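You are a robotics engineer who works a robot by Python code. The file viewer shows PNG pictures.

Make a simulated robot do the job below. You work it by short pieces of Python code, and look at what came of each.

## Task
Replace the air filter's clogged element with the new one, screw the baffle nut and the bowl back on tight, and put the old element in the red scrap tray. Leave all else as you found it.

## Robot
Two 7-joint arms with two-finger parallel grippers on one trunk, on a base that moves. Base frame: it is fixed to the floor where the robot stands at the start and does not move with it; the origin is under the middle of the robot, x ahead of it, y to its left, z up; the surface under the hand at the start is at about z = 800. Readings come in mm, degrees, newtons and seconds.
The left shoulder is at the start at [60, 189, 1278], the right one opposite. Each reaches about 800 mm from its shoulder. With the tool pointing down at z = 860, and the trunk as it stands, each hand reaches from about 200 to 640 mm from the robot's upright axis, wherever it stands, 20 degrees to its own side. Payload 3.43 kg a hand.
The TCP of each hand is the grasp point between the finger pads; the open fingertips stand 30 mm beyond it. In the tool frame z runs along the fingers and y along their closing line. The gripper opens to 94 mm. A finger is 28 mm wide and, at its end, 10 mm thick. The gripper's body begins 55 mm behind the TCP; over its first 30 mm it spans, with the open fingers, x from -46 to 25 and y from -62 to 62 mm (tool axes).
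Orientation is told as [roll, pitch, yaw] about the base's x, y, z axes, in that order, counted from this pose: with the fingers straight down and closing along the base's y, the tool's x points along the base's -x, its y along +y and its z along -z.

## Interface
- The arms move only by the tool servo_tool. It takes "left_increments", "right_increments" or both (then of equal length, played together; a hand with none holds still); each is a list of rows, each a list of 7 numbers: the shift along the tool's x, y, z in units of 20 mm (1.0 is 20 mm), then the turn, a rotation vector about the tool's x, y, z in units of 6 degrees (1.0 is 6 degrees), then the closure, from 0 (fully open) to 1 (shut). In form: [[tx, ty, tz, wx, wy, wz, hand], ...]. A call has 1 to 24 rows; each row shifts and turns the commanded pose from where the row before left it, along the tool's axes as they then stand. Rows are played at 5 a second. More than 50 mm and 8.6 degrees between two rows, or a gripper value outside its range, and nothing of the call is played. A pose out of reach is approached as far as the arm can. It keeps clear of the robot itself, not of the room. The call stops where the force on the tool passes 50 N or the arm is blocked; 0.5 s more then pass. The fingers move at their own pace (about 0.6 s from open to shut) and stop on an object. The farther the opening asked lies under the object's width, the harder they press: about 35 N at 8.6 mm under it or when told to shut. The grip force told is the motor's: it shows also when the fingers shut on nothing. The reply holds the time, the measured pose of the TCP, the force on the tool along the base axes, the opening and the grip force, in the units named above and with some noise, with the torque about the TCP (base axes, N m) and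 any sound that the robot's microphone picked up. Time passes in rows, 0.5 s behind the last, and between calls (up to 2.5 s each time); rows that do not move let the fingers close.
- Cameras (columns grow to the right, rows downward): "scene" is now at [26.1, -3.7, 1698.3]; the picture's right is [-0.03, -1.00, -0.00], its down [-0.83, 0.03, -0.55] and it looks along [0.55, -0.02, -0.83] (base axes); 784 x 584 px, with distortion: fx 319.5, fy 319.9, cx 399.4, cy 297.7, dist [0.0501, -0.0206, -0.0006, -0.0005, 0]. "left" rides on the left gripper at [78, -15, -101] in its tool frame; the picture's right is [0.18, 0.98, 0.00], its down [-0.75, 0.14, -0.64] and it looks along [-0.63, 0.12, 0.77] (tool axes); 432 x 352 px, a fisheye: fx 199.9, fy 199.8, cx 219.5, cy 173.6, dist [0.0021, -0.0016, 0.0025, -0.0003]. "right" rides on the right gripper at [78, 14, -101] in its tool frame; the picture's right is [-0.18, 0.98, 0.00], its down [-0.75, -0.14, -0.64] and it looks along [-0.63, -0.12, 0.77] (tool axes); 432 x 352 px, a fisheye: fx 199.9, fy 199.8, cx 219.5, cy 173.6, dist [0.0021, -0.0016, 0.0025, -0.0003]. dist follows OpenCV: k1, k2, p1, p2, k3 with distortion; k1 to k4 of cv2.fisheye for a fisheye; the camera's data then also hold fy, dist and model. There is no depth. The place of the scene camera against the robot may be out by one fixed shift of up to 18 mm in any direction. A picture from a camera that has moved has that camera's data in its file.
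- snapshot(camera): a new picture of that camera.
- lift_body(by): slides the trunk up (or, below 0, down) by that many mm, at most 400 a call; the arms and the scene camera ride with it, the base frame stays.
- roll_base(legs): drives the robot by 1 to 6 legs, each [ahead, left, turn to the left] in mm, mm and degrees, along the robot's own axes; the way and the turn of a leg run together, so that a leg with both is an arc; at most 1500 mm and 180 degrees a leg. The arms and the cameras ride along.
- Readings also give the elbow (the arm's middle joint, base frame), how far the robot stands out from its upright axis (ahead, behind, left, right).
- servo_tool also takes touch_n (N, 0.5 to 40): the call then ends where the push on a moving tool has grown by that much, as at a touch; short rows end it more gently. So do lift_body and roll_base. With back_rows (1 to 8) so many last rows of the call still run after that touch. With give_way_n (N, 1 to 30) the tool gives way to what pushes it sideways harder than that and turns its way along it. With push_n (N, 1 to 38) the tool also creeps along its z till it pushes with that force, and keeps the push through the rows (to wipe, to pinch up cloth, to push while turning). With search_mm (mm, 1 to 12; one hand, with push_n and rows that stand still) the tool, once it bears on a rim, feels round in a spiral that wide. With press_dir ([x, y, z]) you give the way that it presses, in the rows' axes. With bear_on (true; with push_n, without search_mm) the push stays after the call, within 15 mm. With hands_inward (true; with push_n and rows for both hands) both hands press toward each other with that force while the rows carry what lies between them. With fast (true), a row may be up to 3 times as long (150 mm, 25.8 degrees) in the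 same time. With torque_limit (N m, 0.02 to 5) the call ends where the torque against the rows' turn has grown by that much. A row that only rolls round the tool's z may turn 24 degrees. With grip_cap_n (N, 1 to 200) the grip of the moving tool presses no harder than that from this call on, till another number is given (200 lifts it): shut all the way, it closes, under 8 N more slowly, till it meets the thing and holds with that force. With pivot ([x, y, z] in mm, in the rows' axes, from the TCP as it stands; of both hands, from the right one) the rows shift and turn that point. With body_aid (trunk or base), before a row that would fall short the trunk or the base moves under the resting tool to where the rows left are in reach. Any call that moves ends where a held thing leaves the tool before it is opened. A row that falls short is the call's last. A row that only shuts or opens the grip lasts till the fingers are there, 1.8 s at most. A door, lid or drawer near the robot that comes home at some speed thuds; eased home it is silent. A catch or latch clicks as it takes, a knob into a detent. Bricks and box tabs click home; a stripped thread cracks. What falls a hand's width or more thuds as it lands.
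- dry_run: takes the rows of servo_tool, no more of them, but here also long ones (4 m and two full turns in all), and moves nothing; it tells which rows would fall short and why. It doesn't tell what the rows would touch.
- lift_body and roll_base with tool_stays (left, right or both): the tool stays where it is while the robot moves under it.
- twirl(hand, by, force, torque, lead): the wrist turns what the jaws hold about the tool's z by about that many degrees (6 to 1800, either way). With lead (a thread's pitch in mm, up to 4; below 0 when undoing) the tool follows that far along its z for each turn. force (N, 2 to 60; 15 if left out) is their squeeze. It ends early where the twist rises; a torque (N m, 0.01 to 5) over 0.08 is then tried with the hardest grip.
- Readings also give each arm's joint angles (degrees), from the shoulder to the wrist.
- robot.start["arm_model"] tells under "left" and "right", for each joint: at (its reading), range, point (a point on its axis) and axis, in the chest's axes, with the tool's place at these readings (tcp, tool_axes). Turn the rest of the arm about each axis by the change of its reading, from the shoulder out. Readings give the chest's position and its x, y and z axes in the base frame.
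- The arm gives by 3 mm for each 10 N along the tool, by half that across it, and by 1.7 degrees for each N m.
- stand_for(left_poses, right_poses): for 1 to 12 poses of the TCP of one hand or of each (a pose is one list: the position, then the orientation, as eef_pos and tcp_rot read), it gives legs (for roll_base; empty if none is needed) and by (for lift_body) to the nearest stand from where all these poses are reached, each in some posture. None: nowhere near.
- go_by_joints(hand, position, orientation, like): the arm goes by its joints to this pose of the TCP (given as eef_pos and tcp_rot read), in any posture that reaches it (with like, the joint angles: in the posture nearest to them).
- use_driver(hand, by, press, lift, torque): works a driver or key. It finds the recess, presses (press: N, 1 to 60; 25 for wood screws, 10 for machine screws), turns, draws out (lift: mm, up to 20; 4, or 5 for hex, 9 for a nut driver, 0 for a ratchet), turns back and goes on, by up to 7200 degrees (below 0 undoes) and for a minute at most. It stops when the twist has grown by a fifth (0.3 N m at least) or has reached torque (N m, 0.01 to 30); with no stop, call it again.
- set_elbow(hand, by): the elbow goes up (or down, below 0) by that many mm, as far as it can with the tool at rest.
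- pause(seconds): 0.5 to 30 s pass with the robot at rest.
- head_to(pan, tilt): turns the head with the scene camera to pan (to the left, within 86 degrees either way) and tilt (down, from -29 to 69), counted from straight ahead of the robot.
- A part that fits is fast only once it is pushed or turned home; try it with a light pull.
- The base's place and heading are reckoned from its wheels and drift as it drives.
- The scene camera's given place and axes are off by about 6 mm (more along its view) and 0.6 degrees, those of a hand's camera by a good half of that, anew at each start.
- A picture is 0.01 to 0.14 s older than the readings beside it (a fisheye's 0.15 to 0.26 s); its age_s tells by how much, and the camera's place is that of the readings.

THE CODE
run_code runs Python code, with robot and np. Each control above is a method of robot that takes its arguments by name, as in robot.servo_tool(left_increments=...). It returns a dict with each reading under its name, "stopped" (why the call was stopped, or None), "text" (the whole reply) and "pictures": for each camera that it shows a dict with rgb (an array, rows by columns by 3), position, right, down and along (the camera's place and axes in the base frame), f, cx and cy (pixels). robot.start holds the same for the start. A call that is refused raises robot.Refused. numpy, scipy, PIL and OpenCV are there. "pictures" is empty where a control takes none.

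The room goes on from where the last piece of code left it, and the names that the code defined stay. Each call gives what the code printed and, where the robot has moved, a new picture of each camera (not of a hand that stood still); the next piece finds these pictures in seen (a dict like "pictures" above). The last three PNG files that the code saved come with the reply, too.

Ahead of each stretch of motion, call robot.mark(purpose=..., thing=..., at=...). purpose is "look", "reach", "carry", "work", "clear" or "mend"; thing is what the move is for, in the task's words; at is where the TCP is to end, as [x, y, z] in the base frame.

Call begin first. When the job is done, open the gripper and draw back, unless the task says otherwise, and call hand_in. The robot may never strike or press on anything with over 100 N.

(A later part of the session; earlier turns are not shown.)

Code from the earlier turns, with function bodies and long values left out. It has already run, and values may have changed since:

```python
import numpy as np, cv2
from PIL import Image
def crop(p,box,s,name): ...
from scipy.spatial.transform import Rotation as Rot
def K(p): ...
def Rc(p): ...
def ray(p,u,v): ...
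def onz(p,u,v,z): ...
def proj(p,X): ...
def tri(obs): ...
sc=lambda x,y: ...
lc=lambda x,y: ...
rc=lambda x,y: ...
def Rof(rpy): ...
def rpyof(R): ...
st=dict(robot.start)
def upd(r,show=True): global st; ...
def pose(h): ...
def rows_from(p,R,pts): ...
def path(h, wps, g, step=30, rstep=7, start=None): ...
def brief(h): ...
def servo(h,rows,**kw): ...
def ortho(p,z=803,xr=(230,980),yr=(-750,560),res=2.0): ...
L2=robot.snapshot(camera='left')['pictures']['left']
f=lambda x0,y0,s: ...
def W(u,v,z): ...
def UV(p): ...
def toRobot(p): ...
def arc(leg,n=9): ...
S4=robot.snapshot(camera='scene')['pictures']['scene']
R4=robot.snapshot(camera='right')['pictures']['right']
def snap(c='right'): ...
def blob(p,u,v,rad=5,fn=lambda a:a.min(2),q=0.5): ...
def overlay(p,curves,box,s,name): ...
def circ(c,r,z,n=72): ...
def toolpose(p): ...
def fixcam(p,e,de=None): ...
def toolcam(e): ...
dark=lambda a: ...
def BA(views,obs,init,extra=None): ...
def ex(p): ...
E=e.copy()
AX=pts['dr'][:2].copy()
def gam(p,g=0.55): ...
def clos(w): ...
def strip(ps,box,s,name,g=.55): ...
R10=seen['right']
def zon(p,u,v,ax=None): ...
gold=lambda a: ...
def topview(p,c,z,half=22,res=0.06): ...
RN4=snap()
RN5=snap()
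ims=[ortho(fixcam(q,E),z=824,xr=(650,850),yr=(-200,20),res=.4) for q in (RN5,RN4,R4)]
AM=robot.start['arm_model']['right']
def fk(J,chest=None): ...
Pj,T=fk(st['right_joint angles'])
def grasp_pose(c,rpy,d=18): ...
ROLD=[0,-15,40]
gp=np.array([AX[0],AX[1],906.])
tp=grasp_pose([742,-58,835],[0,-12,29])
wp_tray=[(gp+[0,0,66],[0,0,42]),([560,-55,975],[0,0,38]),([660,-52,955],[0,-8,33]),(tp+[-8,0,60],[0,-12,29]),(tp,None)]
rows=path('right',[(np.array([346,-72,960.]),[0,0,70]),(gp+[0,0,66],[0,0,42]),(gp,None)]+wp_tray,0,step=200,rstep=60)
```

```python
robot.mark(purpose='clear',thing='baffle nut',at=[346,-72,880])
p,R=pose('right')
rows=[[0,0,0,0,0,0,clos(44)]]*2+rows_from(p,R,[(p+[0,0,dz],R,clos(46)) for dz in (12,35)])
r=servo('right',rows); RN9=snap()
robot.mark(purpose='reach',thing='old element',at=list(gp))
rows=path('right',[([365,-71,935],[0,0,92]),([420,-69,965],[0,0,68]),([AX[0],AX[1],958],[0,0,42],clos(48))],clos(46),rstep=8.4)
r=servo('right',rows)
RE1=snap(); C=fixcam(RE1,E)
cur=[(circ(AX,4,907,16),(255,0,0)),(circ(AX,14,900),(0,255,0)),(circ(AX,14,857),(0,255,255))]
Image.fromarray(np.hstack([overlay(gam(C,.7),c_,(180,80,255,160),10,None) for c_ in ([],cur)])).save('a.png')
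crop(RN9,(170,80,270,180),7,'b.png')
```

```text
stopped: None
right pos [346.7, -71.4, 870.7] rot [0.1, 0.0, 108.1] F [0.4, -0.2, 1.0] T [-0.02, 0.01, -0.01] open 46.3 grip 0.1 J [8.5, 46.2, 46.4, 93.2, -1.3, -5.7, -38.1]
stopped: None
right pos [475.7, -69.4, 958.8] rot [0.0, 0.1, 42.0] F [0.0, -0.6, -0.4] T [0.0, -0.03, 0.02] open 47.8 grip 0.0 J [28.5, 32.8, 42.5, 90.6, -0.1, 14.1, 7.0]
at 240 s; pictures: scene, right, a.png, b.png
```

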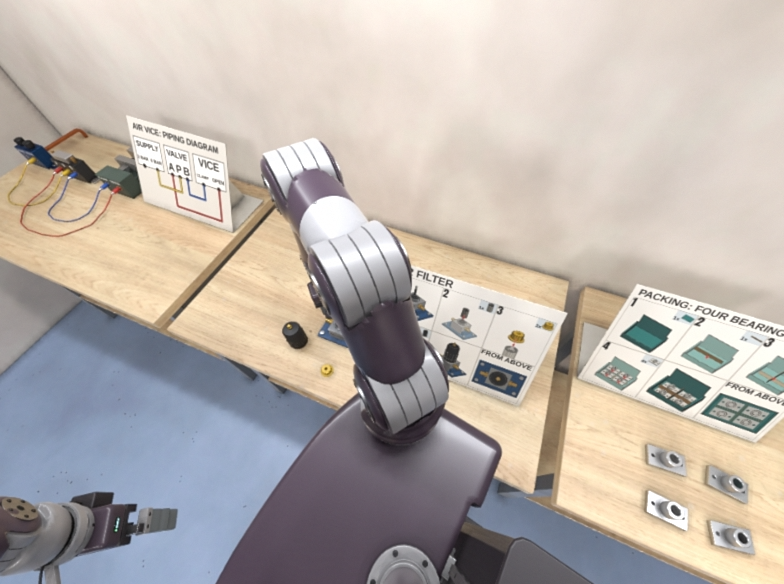

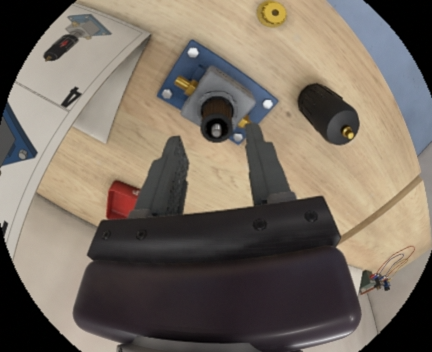

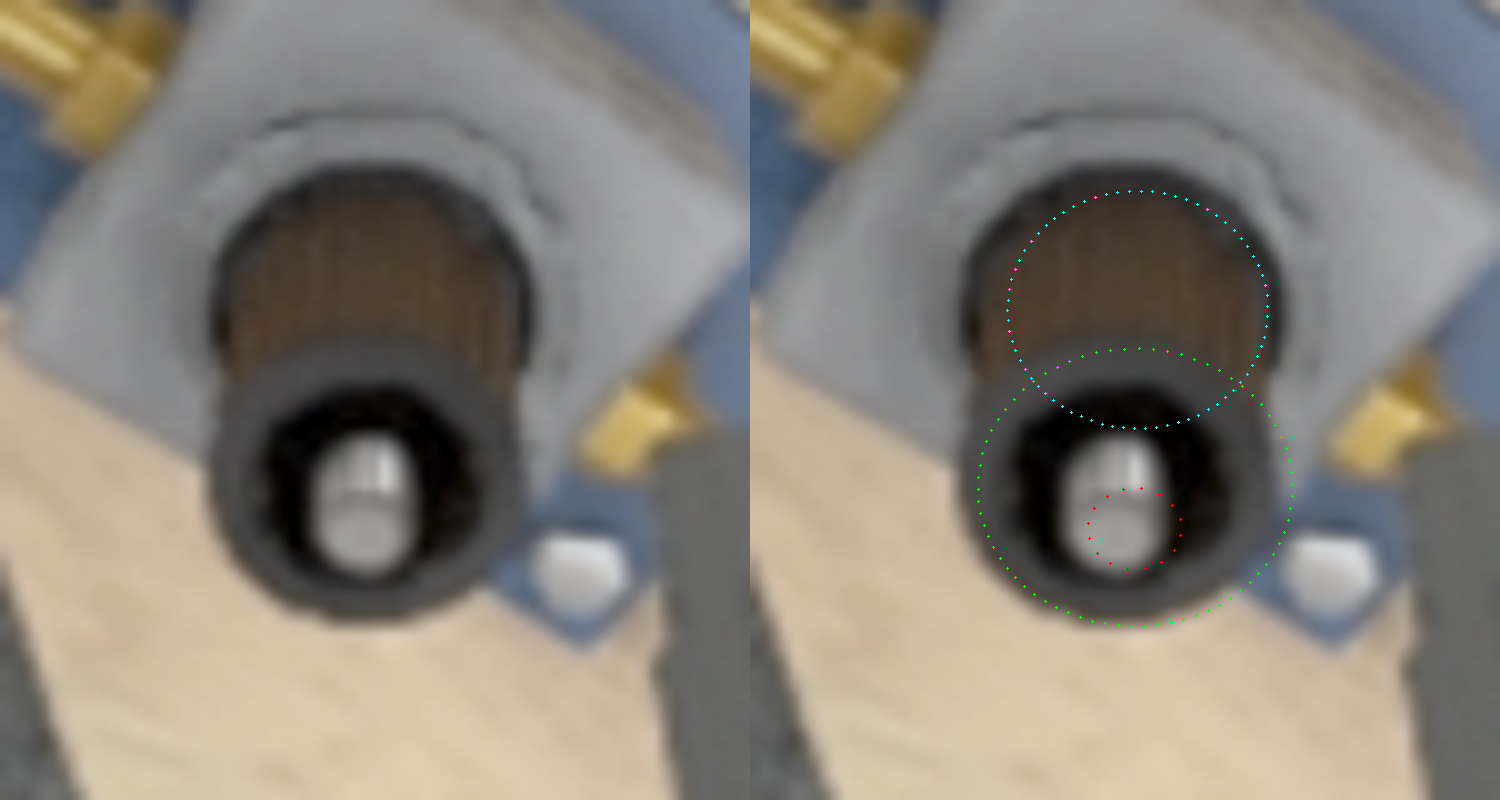

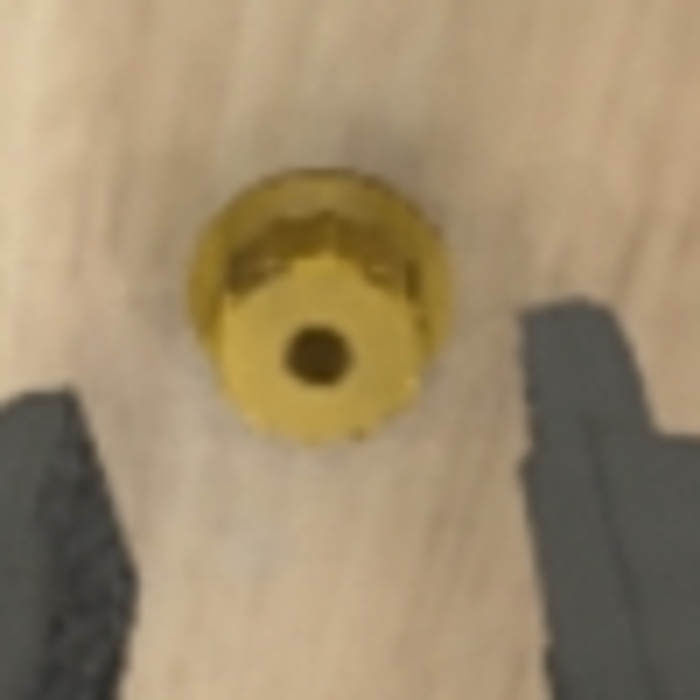

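```python
TC=toolcam(E)
def intool(u,v,zt): return onz(TC,u,v,zt)
o=intool(180+36.5-.5,80+53.2-.5,52.3); print('rod in tool',o)
n=4
rows=[[o[0]/20/n,o[1]/20/n,52.5/20/n,0,0,0,clos(48-2*i)] for i in range(n)]+[[0,0,0,0,0,0,clos(40)]]
r=servo('right',rows)
r=servo('right',[[0,0,0,0,0,0,1]]*5,grip_cap_n=15)
RE2=snap(); poseOld=pose('right'); crop(gam(RE2,.7),(170,90,270,200),8,'a.png')
```

```text
rod in tool [-1.7   0.05 52.3 ]
stopped: None
right pos [474.6, -68.9, 907.1] rot [-0.1, 0.0, 42.0] F [0.2, -0.6, -0.6] T [-0.02, -0.01, 0.0] open 40.0 grip 0.1 J [28.2, 42.2, 43.6, 84.2, -0.5, 9.7, 7.6]
stopped: None
right pos [475.0, -68.5, 907.3] rot [-0.1, 0.3, 42.0] F [0.2, -1.5, -0.2] T [-0.08, 0.05, -0.01] open 27.9 grip 12.3 J [28.2, 42.5, 43.3, 83.9, -0.6, 10.4, 7.8]
at 244 s; pictures: scene, right, a.png
```

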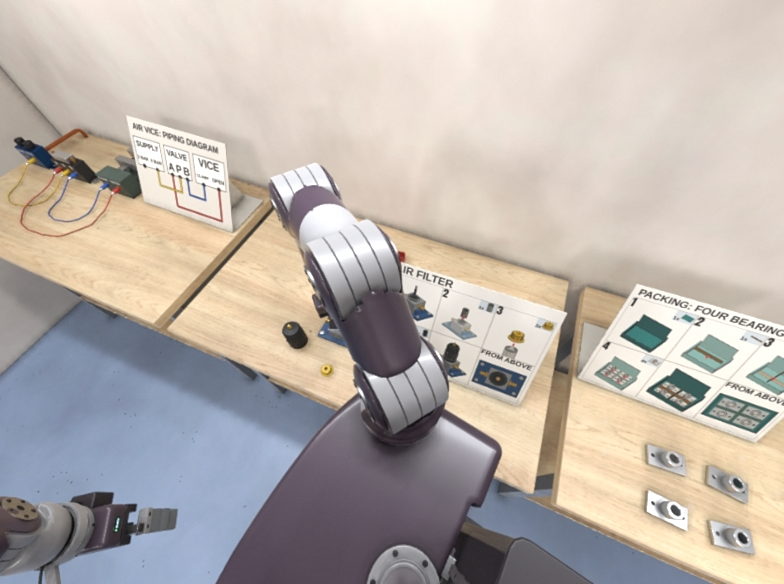

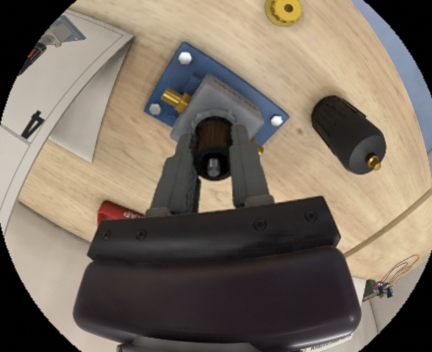

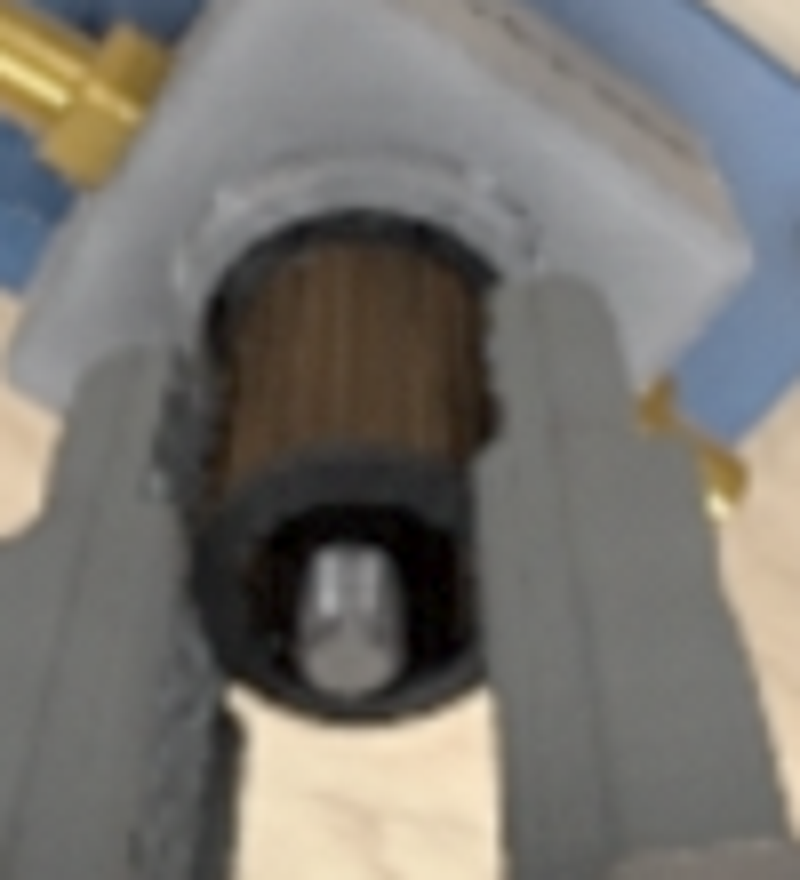

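```python
robot.mark(purpose='carry',thing='old element',at=list(tp))
r=servo('right',[[0,0,-d/20,0,0,0,1] for d in (4,8,12,14,14,14)],touch_n=12)
RE3=snap(); crop(gam(RE3,.7),(170,70,270,200),7,'a.png')
```

```text
stopped: None
right pos [475.5, -66.0, 973.1] rot [-0.1, 0.2, 42.0] F [-0.3, 0.1, 0.3] T [0.01, -0.03, -0.03] open 27.9 grip 12.5 J [28.1, 30.9, 41.4, 91.7, -0.3, 15.9, 7.5]
at 247 s; pictures: scene, right, a.png
```

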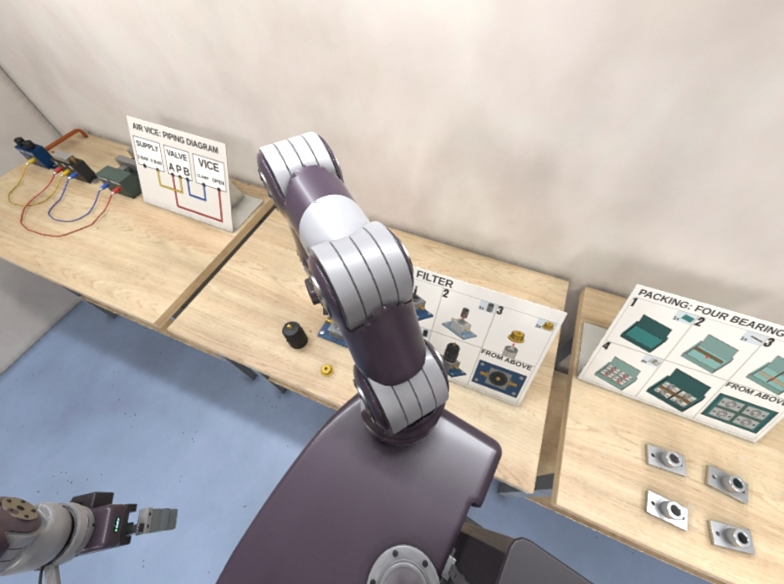

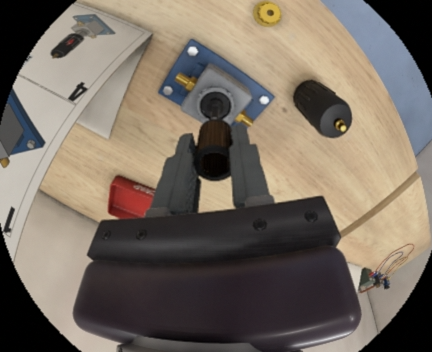

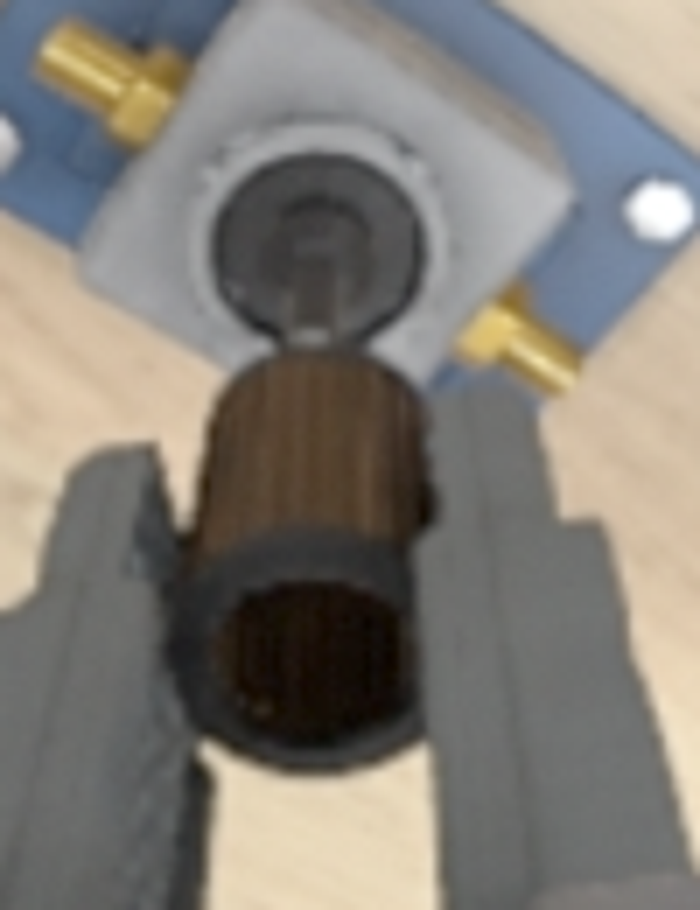

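```python
def segdist(a,b,c,d):
    s=np.linspace(0,1,60)[:,None]; A=a+(b-a)*s; B=c+(d-c)*np.linspace(0,1,200)[:,None]
    return np.sqrt(((A[:,None]-B[None])**2).sum(2)).min()
TL=np.array([597,-194,1063.]); TRc=TL+np.array([-0.066,-0.998,0])*415; BL=np.array([445,-183,802.])
def clear():
    Pj,T=fk(st['right_joint angles'])
    print('forearm-top',round(segdist(Pj[3],Pj[5],TL,TRc)),'forearm-left',round(segdist(Pj[3],Pj[5],TL,BL)),'hand-top',round(segdist(Pj[5],Pj[7],TL,TRc)),'slope',np.degrees(np.arcsin((Pj[3]-Pj[5])[2]/np.linalg.norm(Pj[3]-Pj[5]))).round(), 'wrist',Pj[5],'J4',Pj[3])
rows=path('right',[([560,-55,975],[0,0,38]),([660,-52,955],[0,-8,33]),(tp+[-8,0,60],[0,-12,29])],1,step=30)
r=servo('right',rows); clear()
RT1=snap(); crop(RT1,(0,0,432,352),3,'a.png')
```

```text
stopped: None
right pos [732.8, -59.9, 913.3] rot [0.0, -12.3, 29.0] F [0.4, -0.7, -0.4] T [0.02, -0.01, -0.05] open 27.9 grip 12.7 J [48.2, 70.5, 20.4, 47.4, 0.1, 29.3, 0.0]
forearm-top 139 forearm-left 139 hand-top 154 slope 41.0 wrist [ 692.95  -82.7  1114.56] J4 [ 513.21 -182.72 1293.52]
at 250 s; pictures: scene, right, a.png
```

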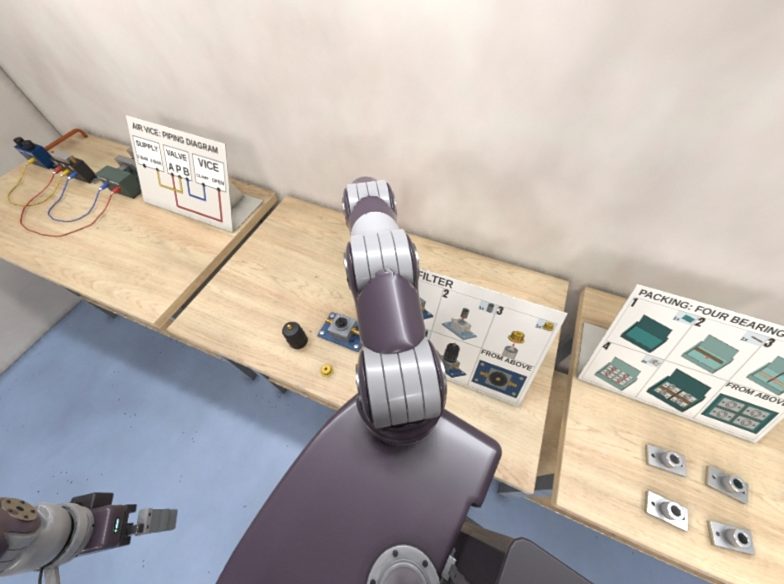

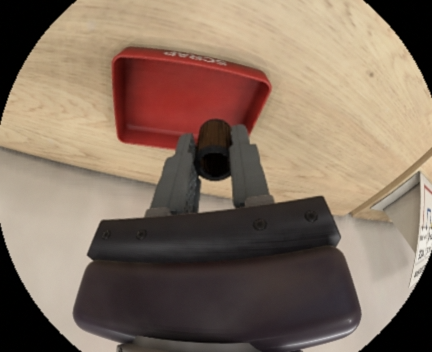

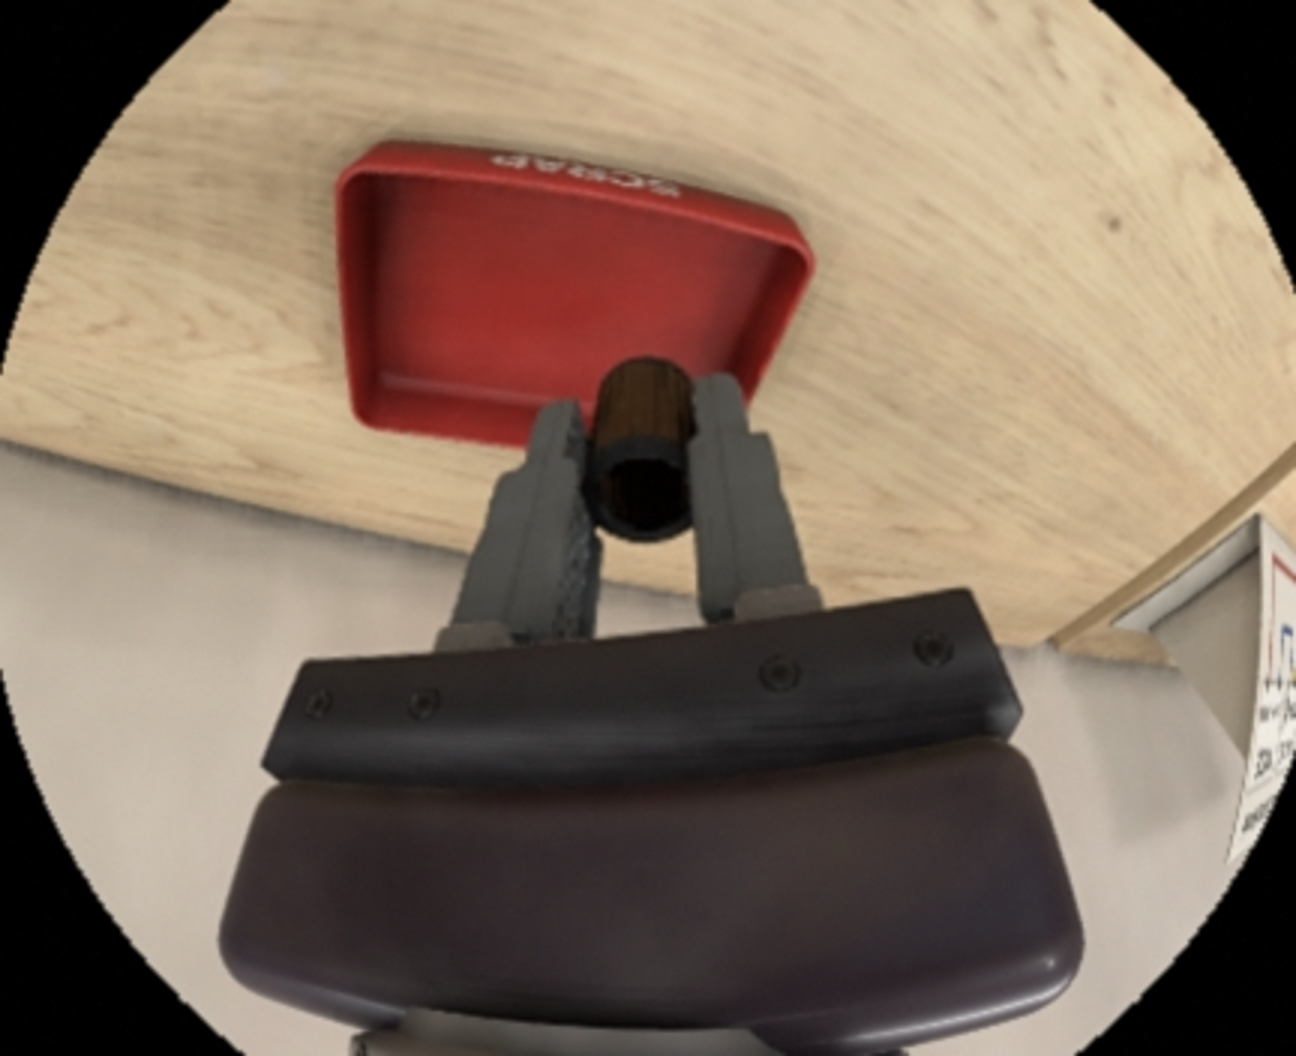

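```python
C=fixcam(RT1,E); print([onz(C,x/3,y/3,824) for x,y in [(335,170),(815,250),(355,428)]])
rows=path('right',[([733,-63,868],[0,-10,29])],1,step=16)
print(robot.dry_run(right_increments=rows+path('right',[([733,-63,848],None)],1,start=(np.array([733,-63,868.]),Rof([0,-10,29]))))['text'])
r=servo('right',rows); clear()
p,R=pose('right')
r=servo('right',rows_from(p,R,[(p+[0,0,-2*i],R,1) for i in range(1,12)]),touch_n=2.5); clear()
RT2=snap(); crop(gam(RT2,.8),(100,20,330,220),5,'a.png')
```

```text
[array([ 711.49, -162.18,  824.  ]), array([699.83, -13.14, 824.  ]), array([ 820.25, -154.28,  824.  ])]
every row is in reach
stopped: None
right pos [733.8, -63.0, 868.5] rot [0.0, -9.9, 29.0] F [-0.5, 0.0, -0.2] T [0.0, 0.02, 0.02] open 27.9 grip 12.6 J [48.5, 81.6, 16.0, 39.5, 0.0, 32.9, -0.3]
forearm-top 111 forearm-left 111 hand-top 154 slope 40.0 wrist [ 701.63  -82.04 1072.24] J4 [ 518.19 -182.87 1246.92]
stopped: stopped in row 9 (right hand): the force on the tool changed by as much as was asked; the commanded pose now lies on the row's line, as far along as the tool got
right pos [732.6, -61.7, 853.9] rot [0.0, -9.9, 29.0] F [0.6, -0.3, -0.1] T [0.05, 0.01, 0.0] open 27.9 grip 13.0 J [48.3, 85.2, 14.5, 36.9, 0.0, 33.4, -0.1]
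forearm-top 102 forearm-left 102 hand-top 154 slope 39.0 wrist [ 701.28  -80.19 1058.44] J4 [ 516.89 -182.4  1231.32]
at 253 s; pictures: scene, right, a.png
```

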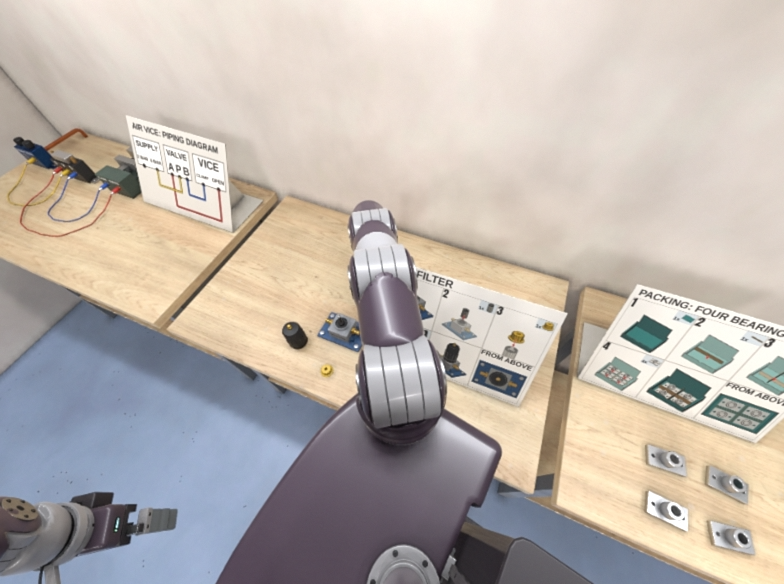

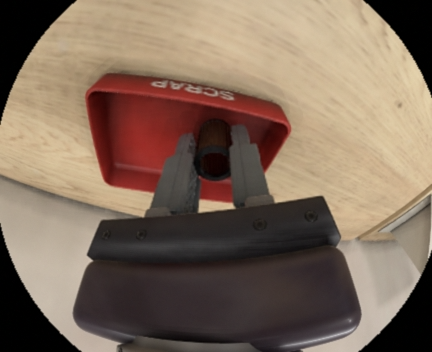

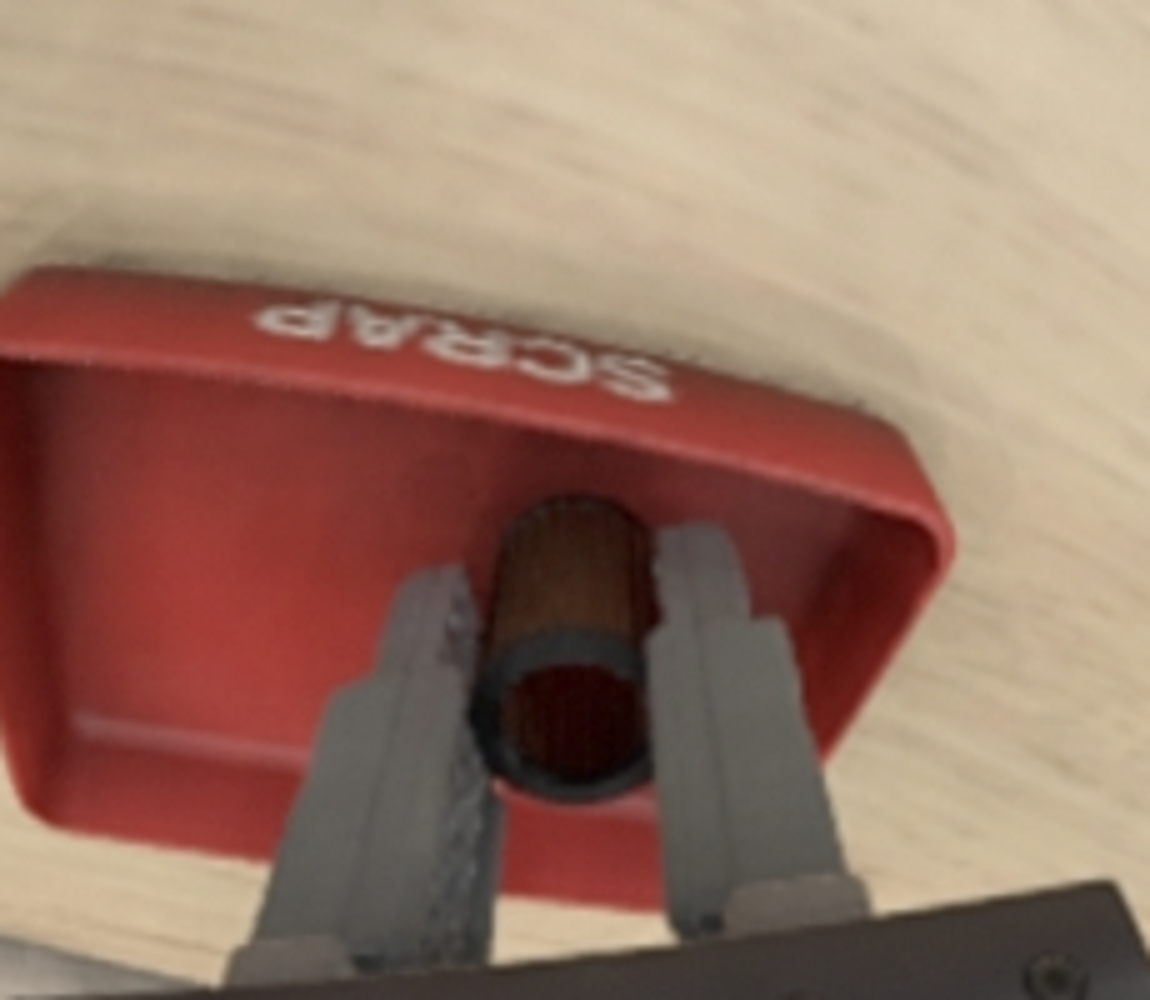

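```python
robot.mark(purpose='clear',thing='old element',at=[728,-66,930])
p,R=pose('right')
rows=[[0,0,0,0,0,0,clos(36)],[0,0,0,0,0,0,clos(46)],[0,0,0,0,0,0,clos(46)]]+[[0,0,-d/20,0,0,0,clos(48)] for d in (15,30,30)]
r=servo('right',rows); clear()
RT3=snap(); crop(gam(RT3,.8),(80,20,330,220),4,'a.png')
print('gusset feet (old frame)',UV(onz(L2,670/8,265/8,803)),UV(onz(L2,235/8,655/8,803)),'base corner',UV(onz(L2,965/8,128/8,803)),UV(onz(L2,180/8,758/8,803)))
print('new frame base corner',UV(onz(fixcam(R10,E),347,13,803)))
print('TR from scene',UV(onz(S4,400+585/3.5,240+255/3.5,1063)),'TL',UV(onz(RT3 and seen['scene'],392,261,1063)),UV(TL),UV(TRc))
wps=[([745,-130,985],[0,-8,8]),([745,-300,995],[0,-2,-30]),([712,-470,985],[0,0,-58])]
rows=path('right',wps,clos(50),step=35,rstep=8.4); print(len(rows))
print(robot.dry_run(right_increments=path('right',wps+[([690,-572,960],[0,0,-60]),([690,-572,855],None)],0,step=100,rstep=30))['text'])
crop(gam(R10,.8),(280,0,432,220),5,'b.png')
```

```text
stopped: None
right pos [723.0, -68.1, 928.3] rot [0.0, -9.8, 29.0] F [0.2, -0.3, -0.4] T [-0.02, 0.02, -0.03] open 48.3 grip 0.1 J [48.2, 66.0, 21.9, 51.3, -0.1, 30.8, 0.1]
forearm-top 150 forearm-left 150 hand-top 153 slope 42.0 wrist [ 690.31  -85.38 1132.7 ] J4 [ 513.11 -184.03 1314.91]
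gusset feet (old frame) [ 630.45 -238.3   803.  ] [ 632.14 -494.95  803.  ] base corner [ 640.59 -153.57  803.  ] [ 643.93 -578.04  803.  ]
new frame base corner [ 646.43 -143.51  803.  ]
TR from scene [ 616.07 -575.16 1063.  ] TL [ 596.59 -153.22 1063.  ] [ 609.6  -149.76 1063.  ] [ 612.62 -564.82 1063.  ]
13
every row is in reach
at 256 s; pictures: scene, right, a.png, b.png
```

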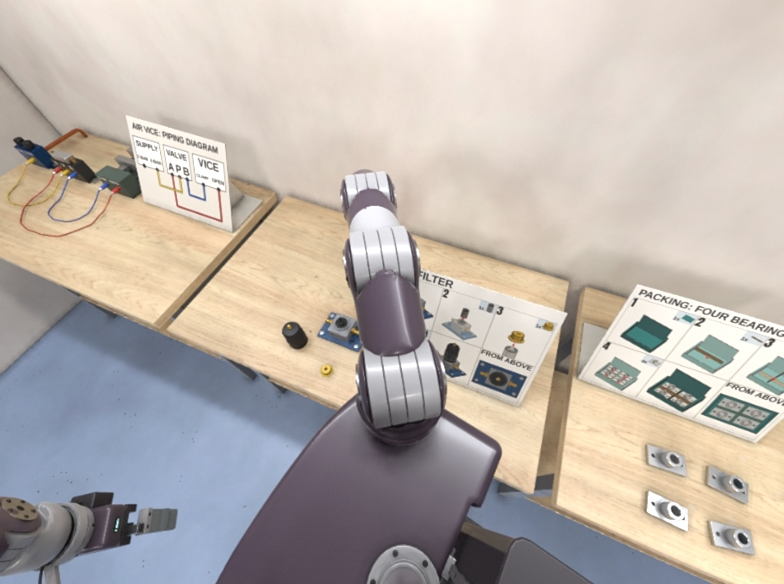

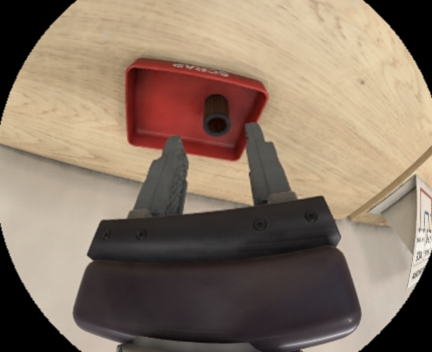

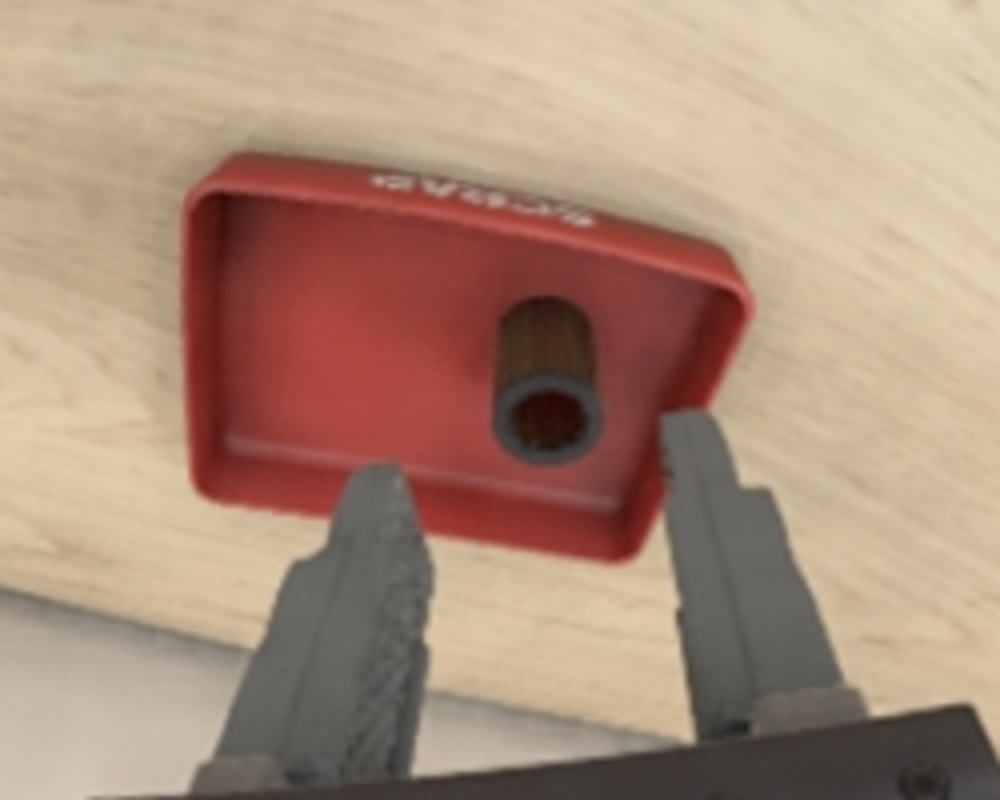

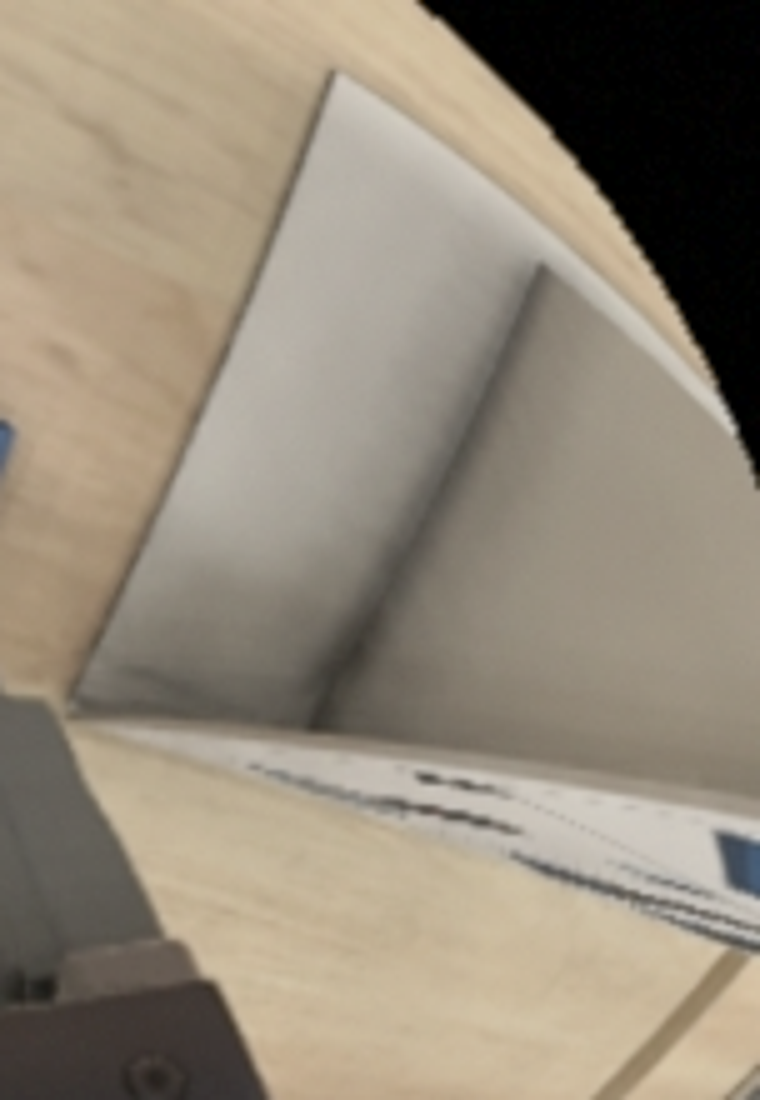

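```python
def handclear(rows,start=None):
    p,R=start if start else pose('right'); out=[]
    for w in rows:
        p=p+R@np.array(w[:3])*20; R=R@Rot.from_rotvec(np.radians(np.array(w[3:6])*6)).as_matrix()
        cam=p+R@[78,17,-101]; body=[p+R@[x,y,z] for x in (-46,25) for y in (-66,66) for z in (-55,-120)]
        dc=segdist(cam,cam,TL,TRc); db=min(segdist(b,b,TL,TRc) for b in body)
        out.append((round(UV(p)[0]),round(UV(p)[1]),round(p[2]),round(dc),round(db)))
    return out
hc=handclear(rows); print(hc)
assert min(h[3] for h in hc)>60 and min(h[4] for h in hc)>50
robot.mark(purpose='reach',thing='new element',at=[690,-572,860])
r=servo('right',rows); clear()
RW1=snap(); crop(gam(RW1,.8),(0,0,432,352),3,'a.png')
```

```text
[(735, -35, 947, 99, 121), (744, -55, 966, 91, 118), (753, -75, 985, 88, 122), (755, -109, 987, 76, 118), (758, -143, 989, 70, 115), (760, -177, 991, 73, 111), (762, -211, 993, 83, 106), (765, -245, 995, 94, 102), (761, -279, 993, 95, 94), (757, -313, 991, 97, 87), (753, -348, 989, 99, 80), (749, -382, 987, 101, 74), (745, -417, 985, 104, 69)]
stopped: None
right pos [709.9, -474.1, 983.0] rot [0.2, 0.2, -57.8] F [0.0, 0.6, -0.4] T [-0.02, -0.02, 0.01] open 50.2 grip 0.0 J [94.3, 51.6, 25.6, 64.0, 0.4, 38.7, 40.4]
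forearm-top 181 forearm-left 325 hand-top 130 slope 44.0 wrist [ 708.73 -476.19 1188.34] J4 [ 521.04 -418.93 1377.62]
at 259 s; pictures: scene, right, a.png
```

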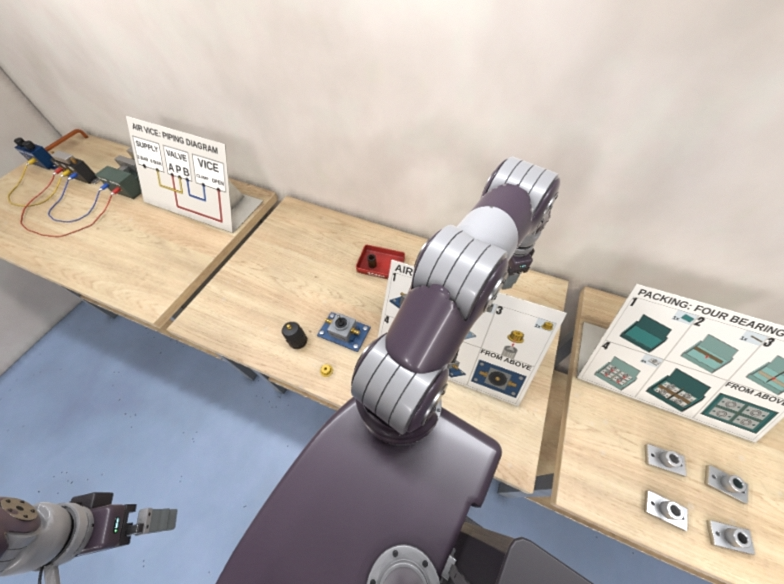

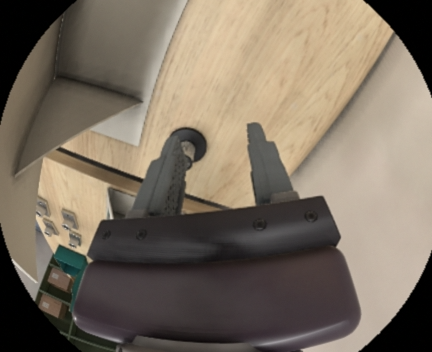

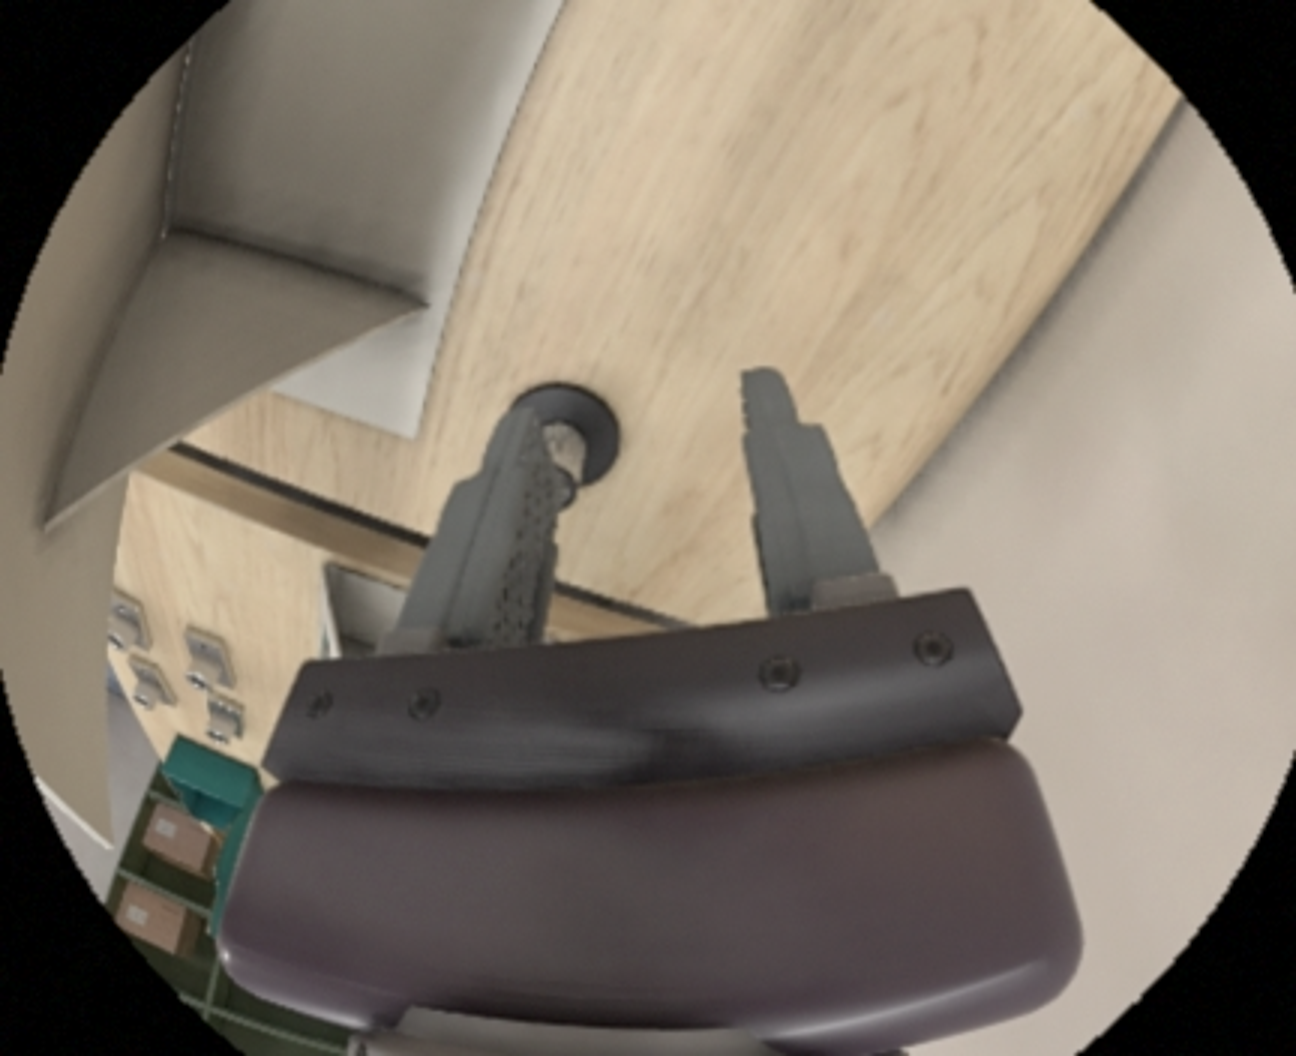

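```python
C=fixcam(RW1,E)
pp=np.array([onz(C,x/3-.5,y/3-.5,803) for x,y in [(515,403),(535,387),(560,382),(590,391),(612,412),(620,440),(610,468),(585,486)]])
def fitc(P_):
    A=np.c_[2*P_[:,:2],np.ones(len(P_))]; s=np.linalg.lstsq(A,(P_[:,:2]**2).sum(1),rcond=None)[0]; return s[:2],np.sqrt(s[2]+s[0]**2+s[1]**2)
NE,rr=fitc(pp); print(NE,rr,UV(np.r_[NE,0]))
print('board TR',tri([(C,110/3,847/3),(S4,400+585/3.5,240+255/3.5)]))
rows=path('right',[([NE[0]+4,NE[1]+25,955],[0,0,-60]),([NE[0],NE[1],920],[0,0,-60])],clos(50),step=25)
print(handclear(rows))
r=servo('right',rows); clear()
RW2=snap(); crop(gam(RW2,.8),(150,60,290,200),7,'a.png')
```

```text
[ 698.35 -578.93] 33.81813622936804 [ 738.87 -526.23    0.  ]
board TR (array([ 572.32, -618.69, 1061.62]), [array([0.4, 0.8]), array([-0.3,  0.3])])
[(742, -441, 976, 100, 70), (742, -461, 969, 100, 67), (741, -481, 962, 99, 64), (741, -501, 955, 100, 61), (740, -514, 938, 101, 59), (739, -526, 920, 106, 62)]
stopped: None
right pos [699.8, -576.2, 918.7] rot [-0.1, 0.0, -60.1] F [0.1, -0.2, -0.5] T [-0.02, 0.02, -0.01] open 50.2 grip 0.1 J [105.5, 68.9, 19.8, 49.5, -0.2, 41.8, 32.0]
forearm-top 133 forearm-left 367 hand-top 127 slope 41.0 wrist [ 699.24 -577.59 1125.39] J4 [ 517.82 -480.48 1304.25]
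at 261 s; pictures: scene, right, a.png
```

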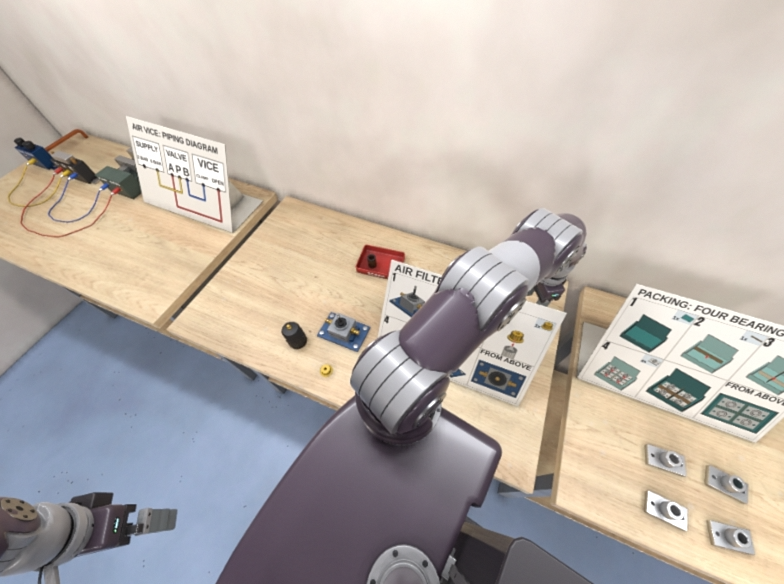

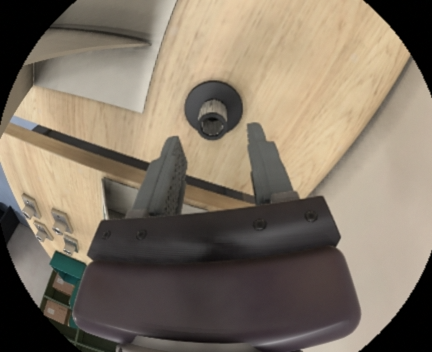

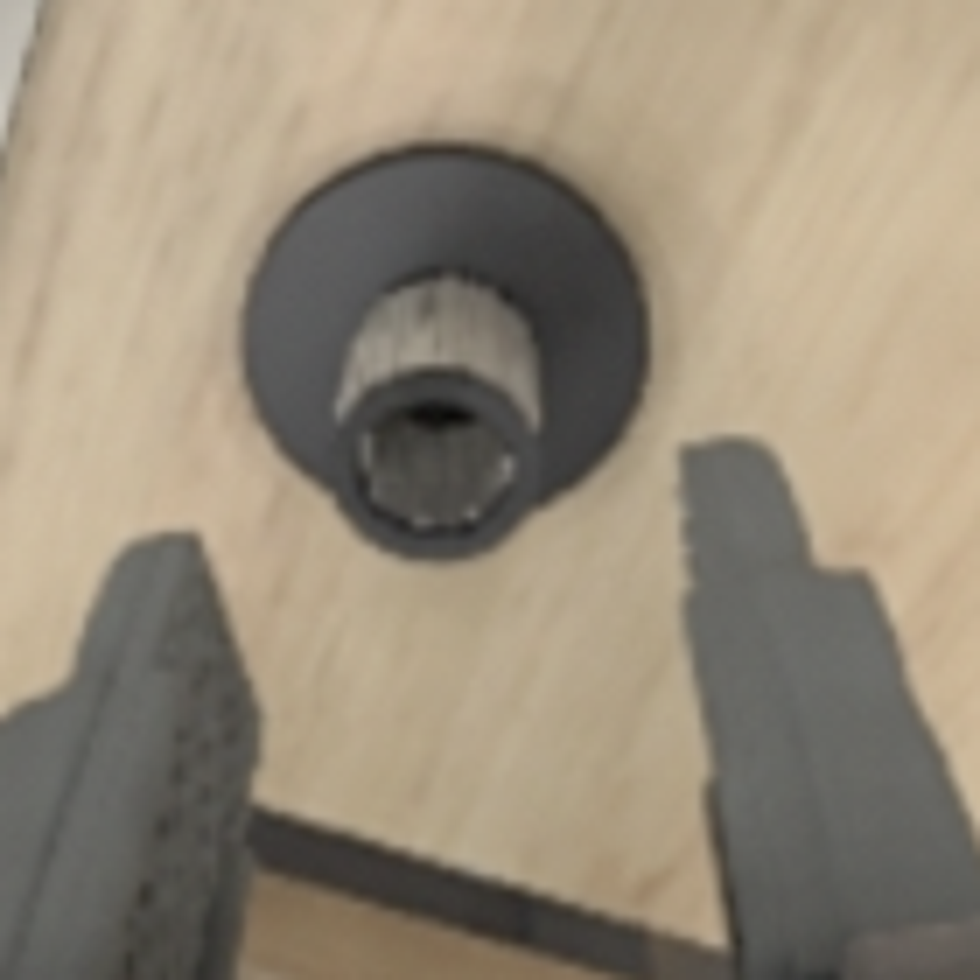

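```python
w2=f(150,60,7); C=fixcam(RW2,E); tz=toolpose(RW2)[0][2]
disc=[w2(*q) for q in [(241,340),(262,245),(330,172),(440,143),(545,172),(620,245),(650,345),(625,440),(560,505),(270,440)]]
for z in (801,804): print('disc',z,fitc(np.array([onz(C,*q,z) for q in disc])))
ring=[w2(*q) for q in [(335,470),(345,515),(385,550),(437,562),(490,548),(528,510),(540,465)]]
hole=[w2(*q) for q in [(360,465),(385,415),(435,400),(490,415),(515,465),(490,518),(437,533),(385,518)]]
for z in (843,848,853): print(z,fitc(np.array([onz(C,*q,z) for q in ring])),fitc(np.array([onz(C,*q,z) for q in hole])))
print('foot',[onz(C,*w2(443,272),z) for z in (803,806,809)])
```

```text
disc 801 (array([ 697.36, -583.81]), np.float64(34.71969967404772))
disc 804 (array([ 697.07, -582.66]), np.float64(34.24335313889385))
843 (array([ 698.23, -586.02]), np.float64(14.418398626330916)) (array([ 698.16, -585.09]), np.float64(10.810461991274838))
848 (array([ 697.6 , -583.58]), np.float64(14.010320993851868)) (array([ 697.54, -582.67]), np.float64(10.50449821198862))
853 (array([ 696.97, -581.14]), np.float64(13.6022433614541)) (array([ 696.91, -580.26]), np.float64(10.198534432708271))
foot [array([ 692.67, -570.33,  803.  ]), array([ 692.43, -569.36,  806.  ]), array([ 692.2 , -568.38,  809.  ])]
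at 261 s; pictures: none, as the robot has not moved
```

```python
t,Rt=toolpose(RW2); o=Rt.T@(np.array([697.4,-583.0,856.])-t); print(o)
rows=[[o[0]/20*a,o[1]/20*a,o[2]/20*b,0,0,0,clos(g)] for a,b,g in ((.6,.3,50),(.4,.3,48),(0,.25,45),(0,.15,42),(0,0,42))]
r=servo('right',rows); clear()
RW3=snap(); strip([RE2,RW3],(170,90,270,200),7,'a.png',.7)
```

```text
[-4.45 -4.89 63.41]
stopped: None
right pos [695.0, -584.6, 857.5] rot [-0.2, -0.1, -60.2] F [0.0, 0.4, 0.1] T [0.01, 0.0, -0.01] open 41.5 grip 0.0 J [106.3, 82.1, 16.1, 40.2, -0.4, 41.5, 31.4]
forearm-top 87 forearm-left 345 hand-top 125 slope 41.0 wrist [ 696.72 -584.26 1063.5 ] J4 [ 517.21 -484.92 1243.06]
at 263 s; pictures: scene, right, a.png
```

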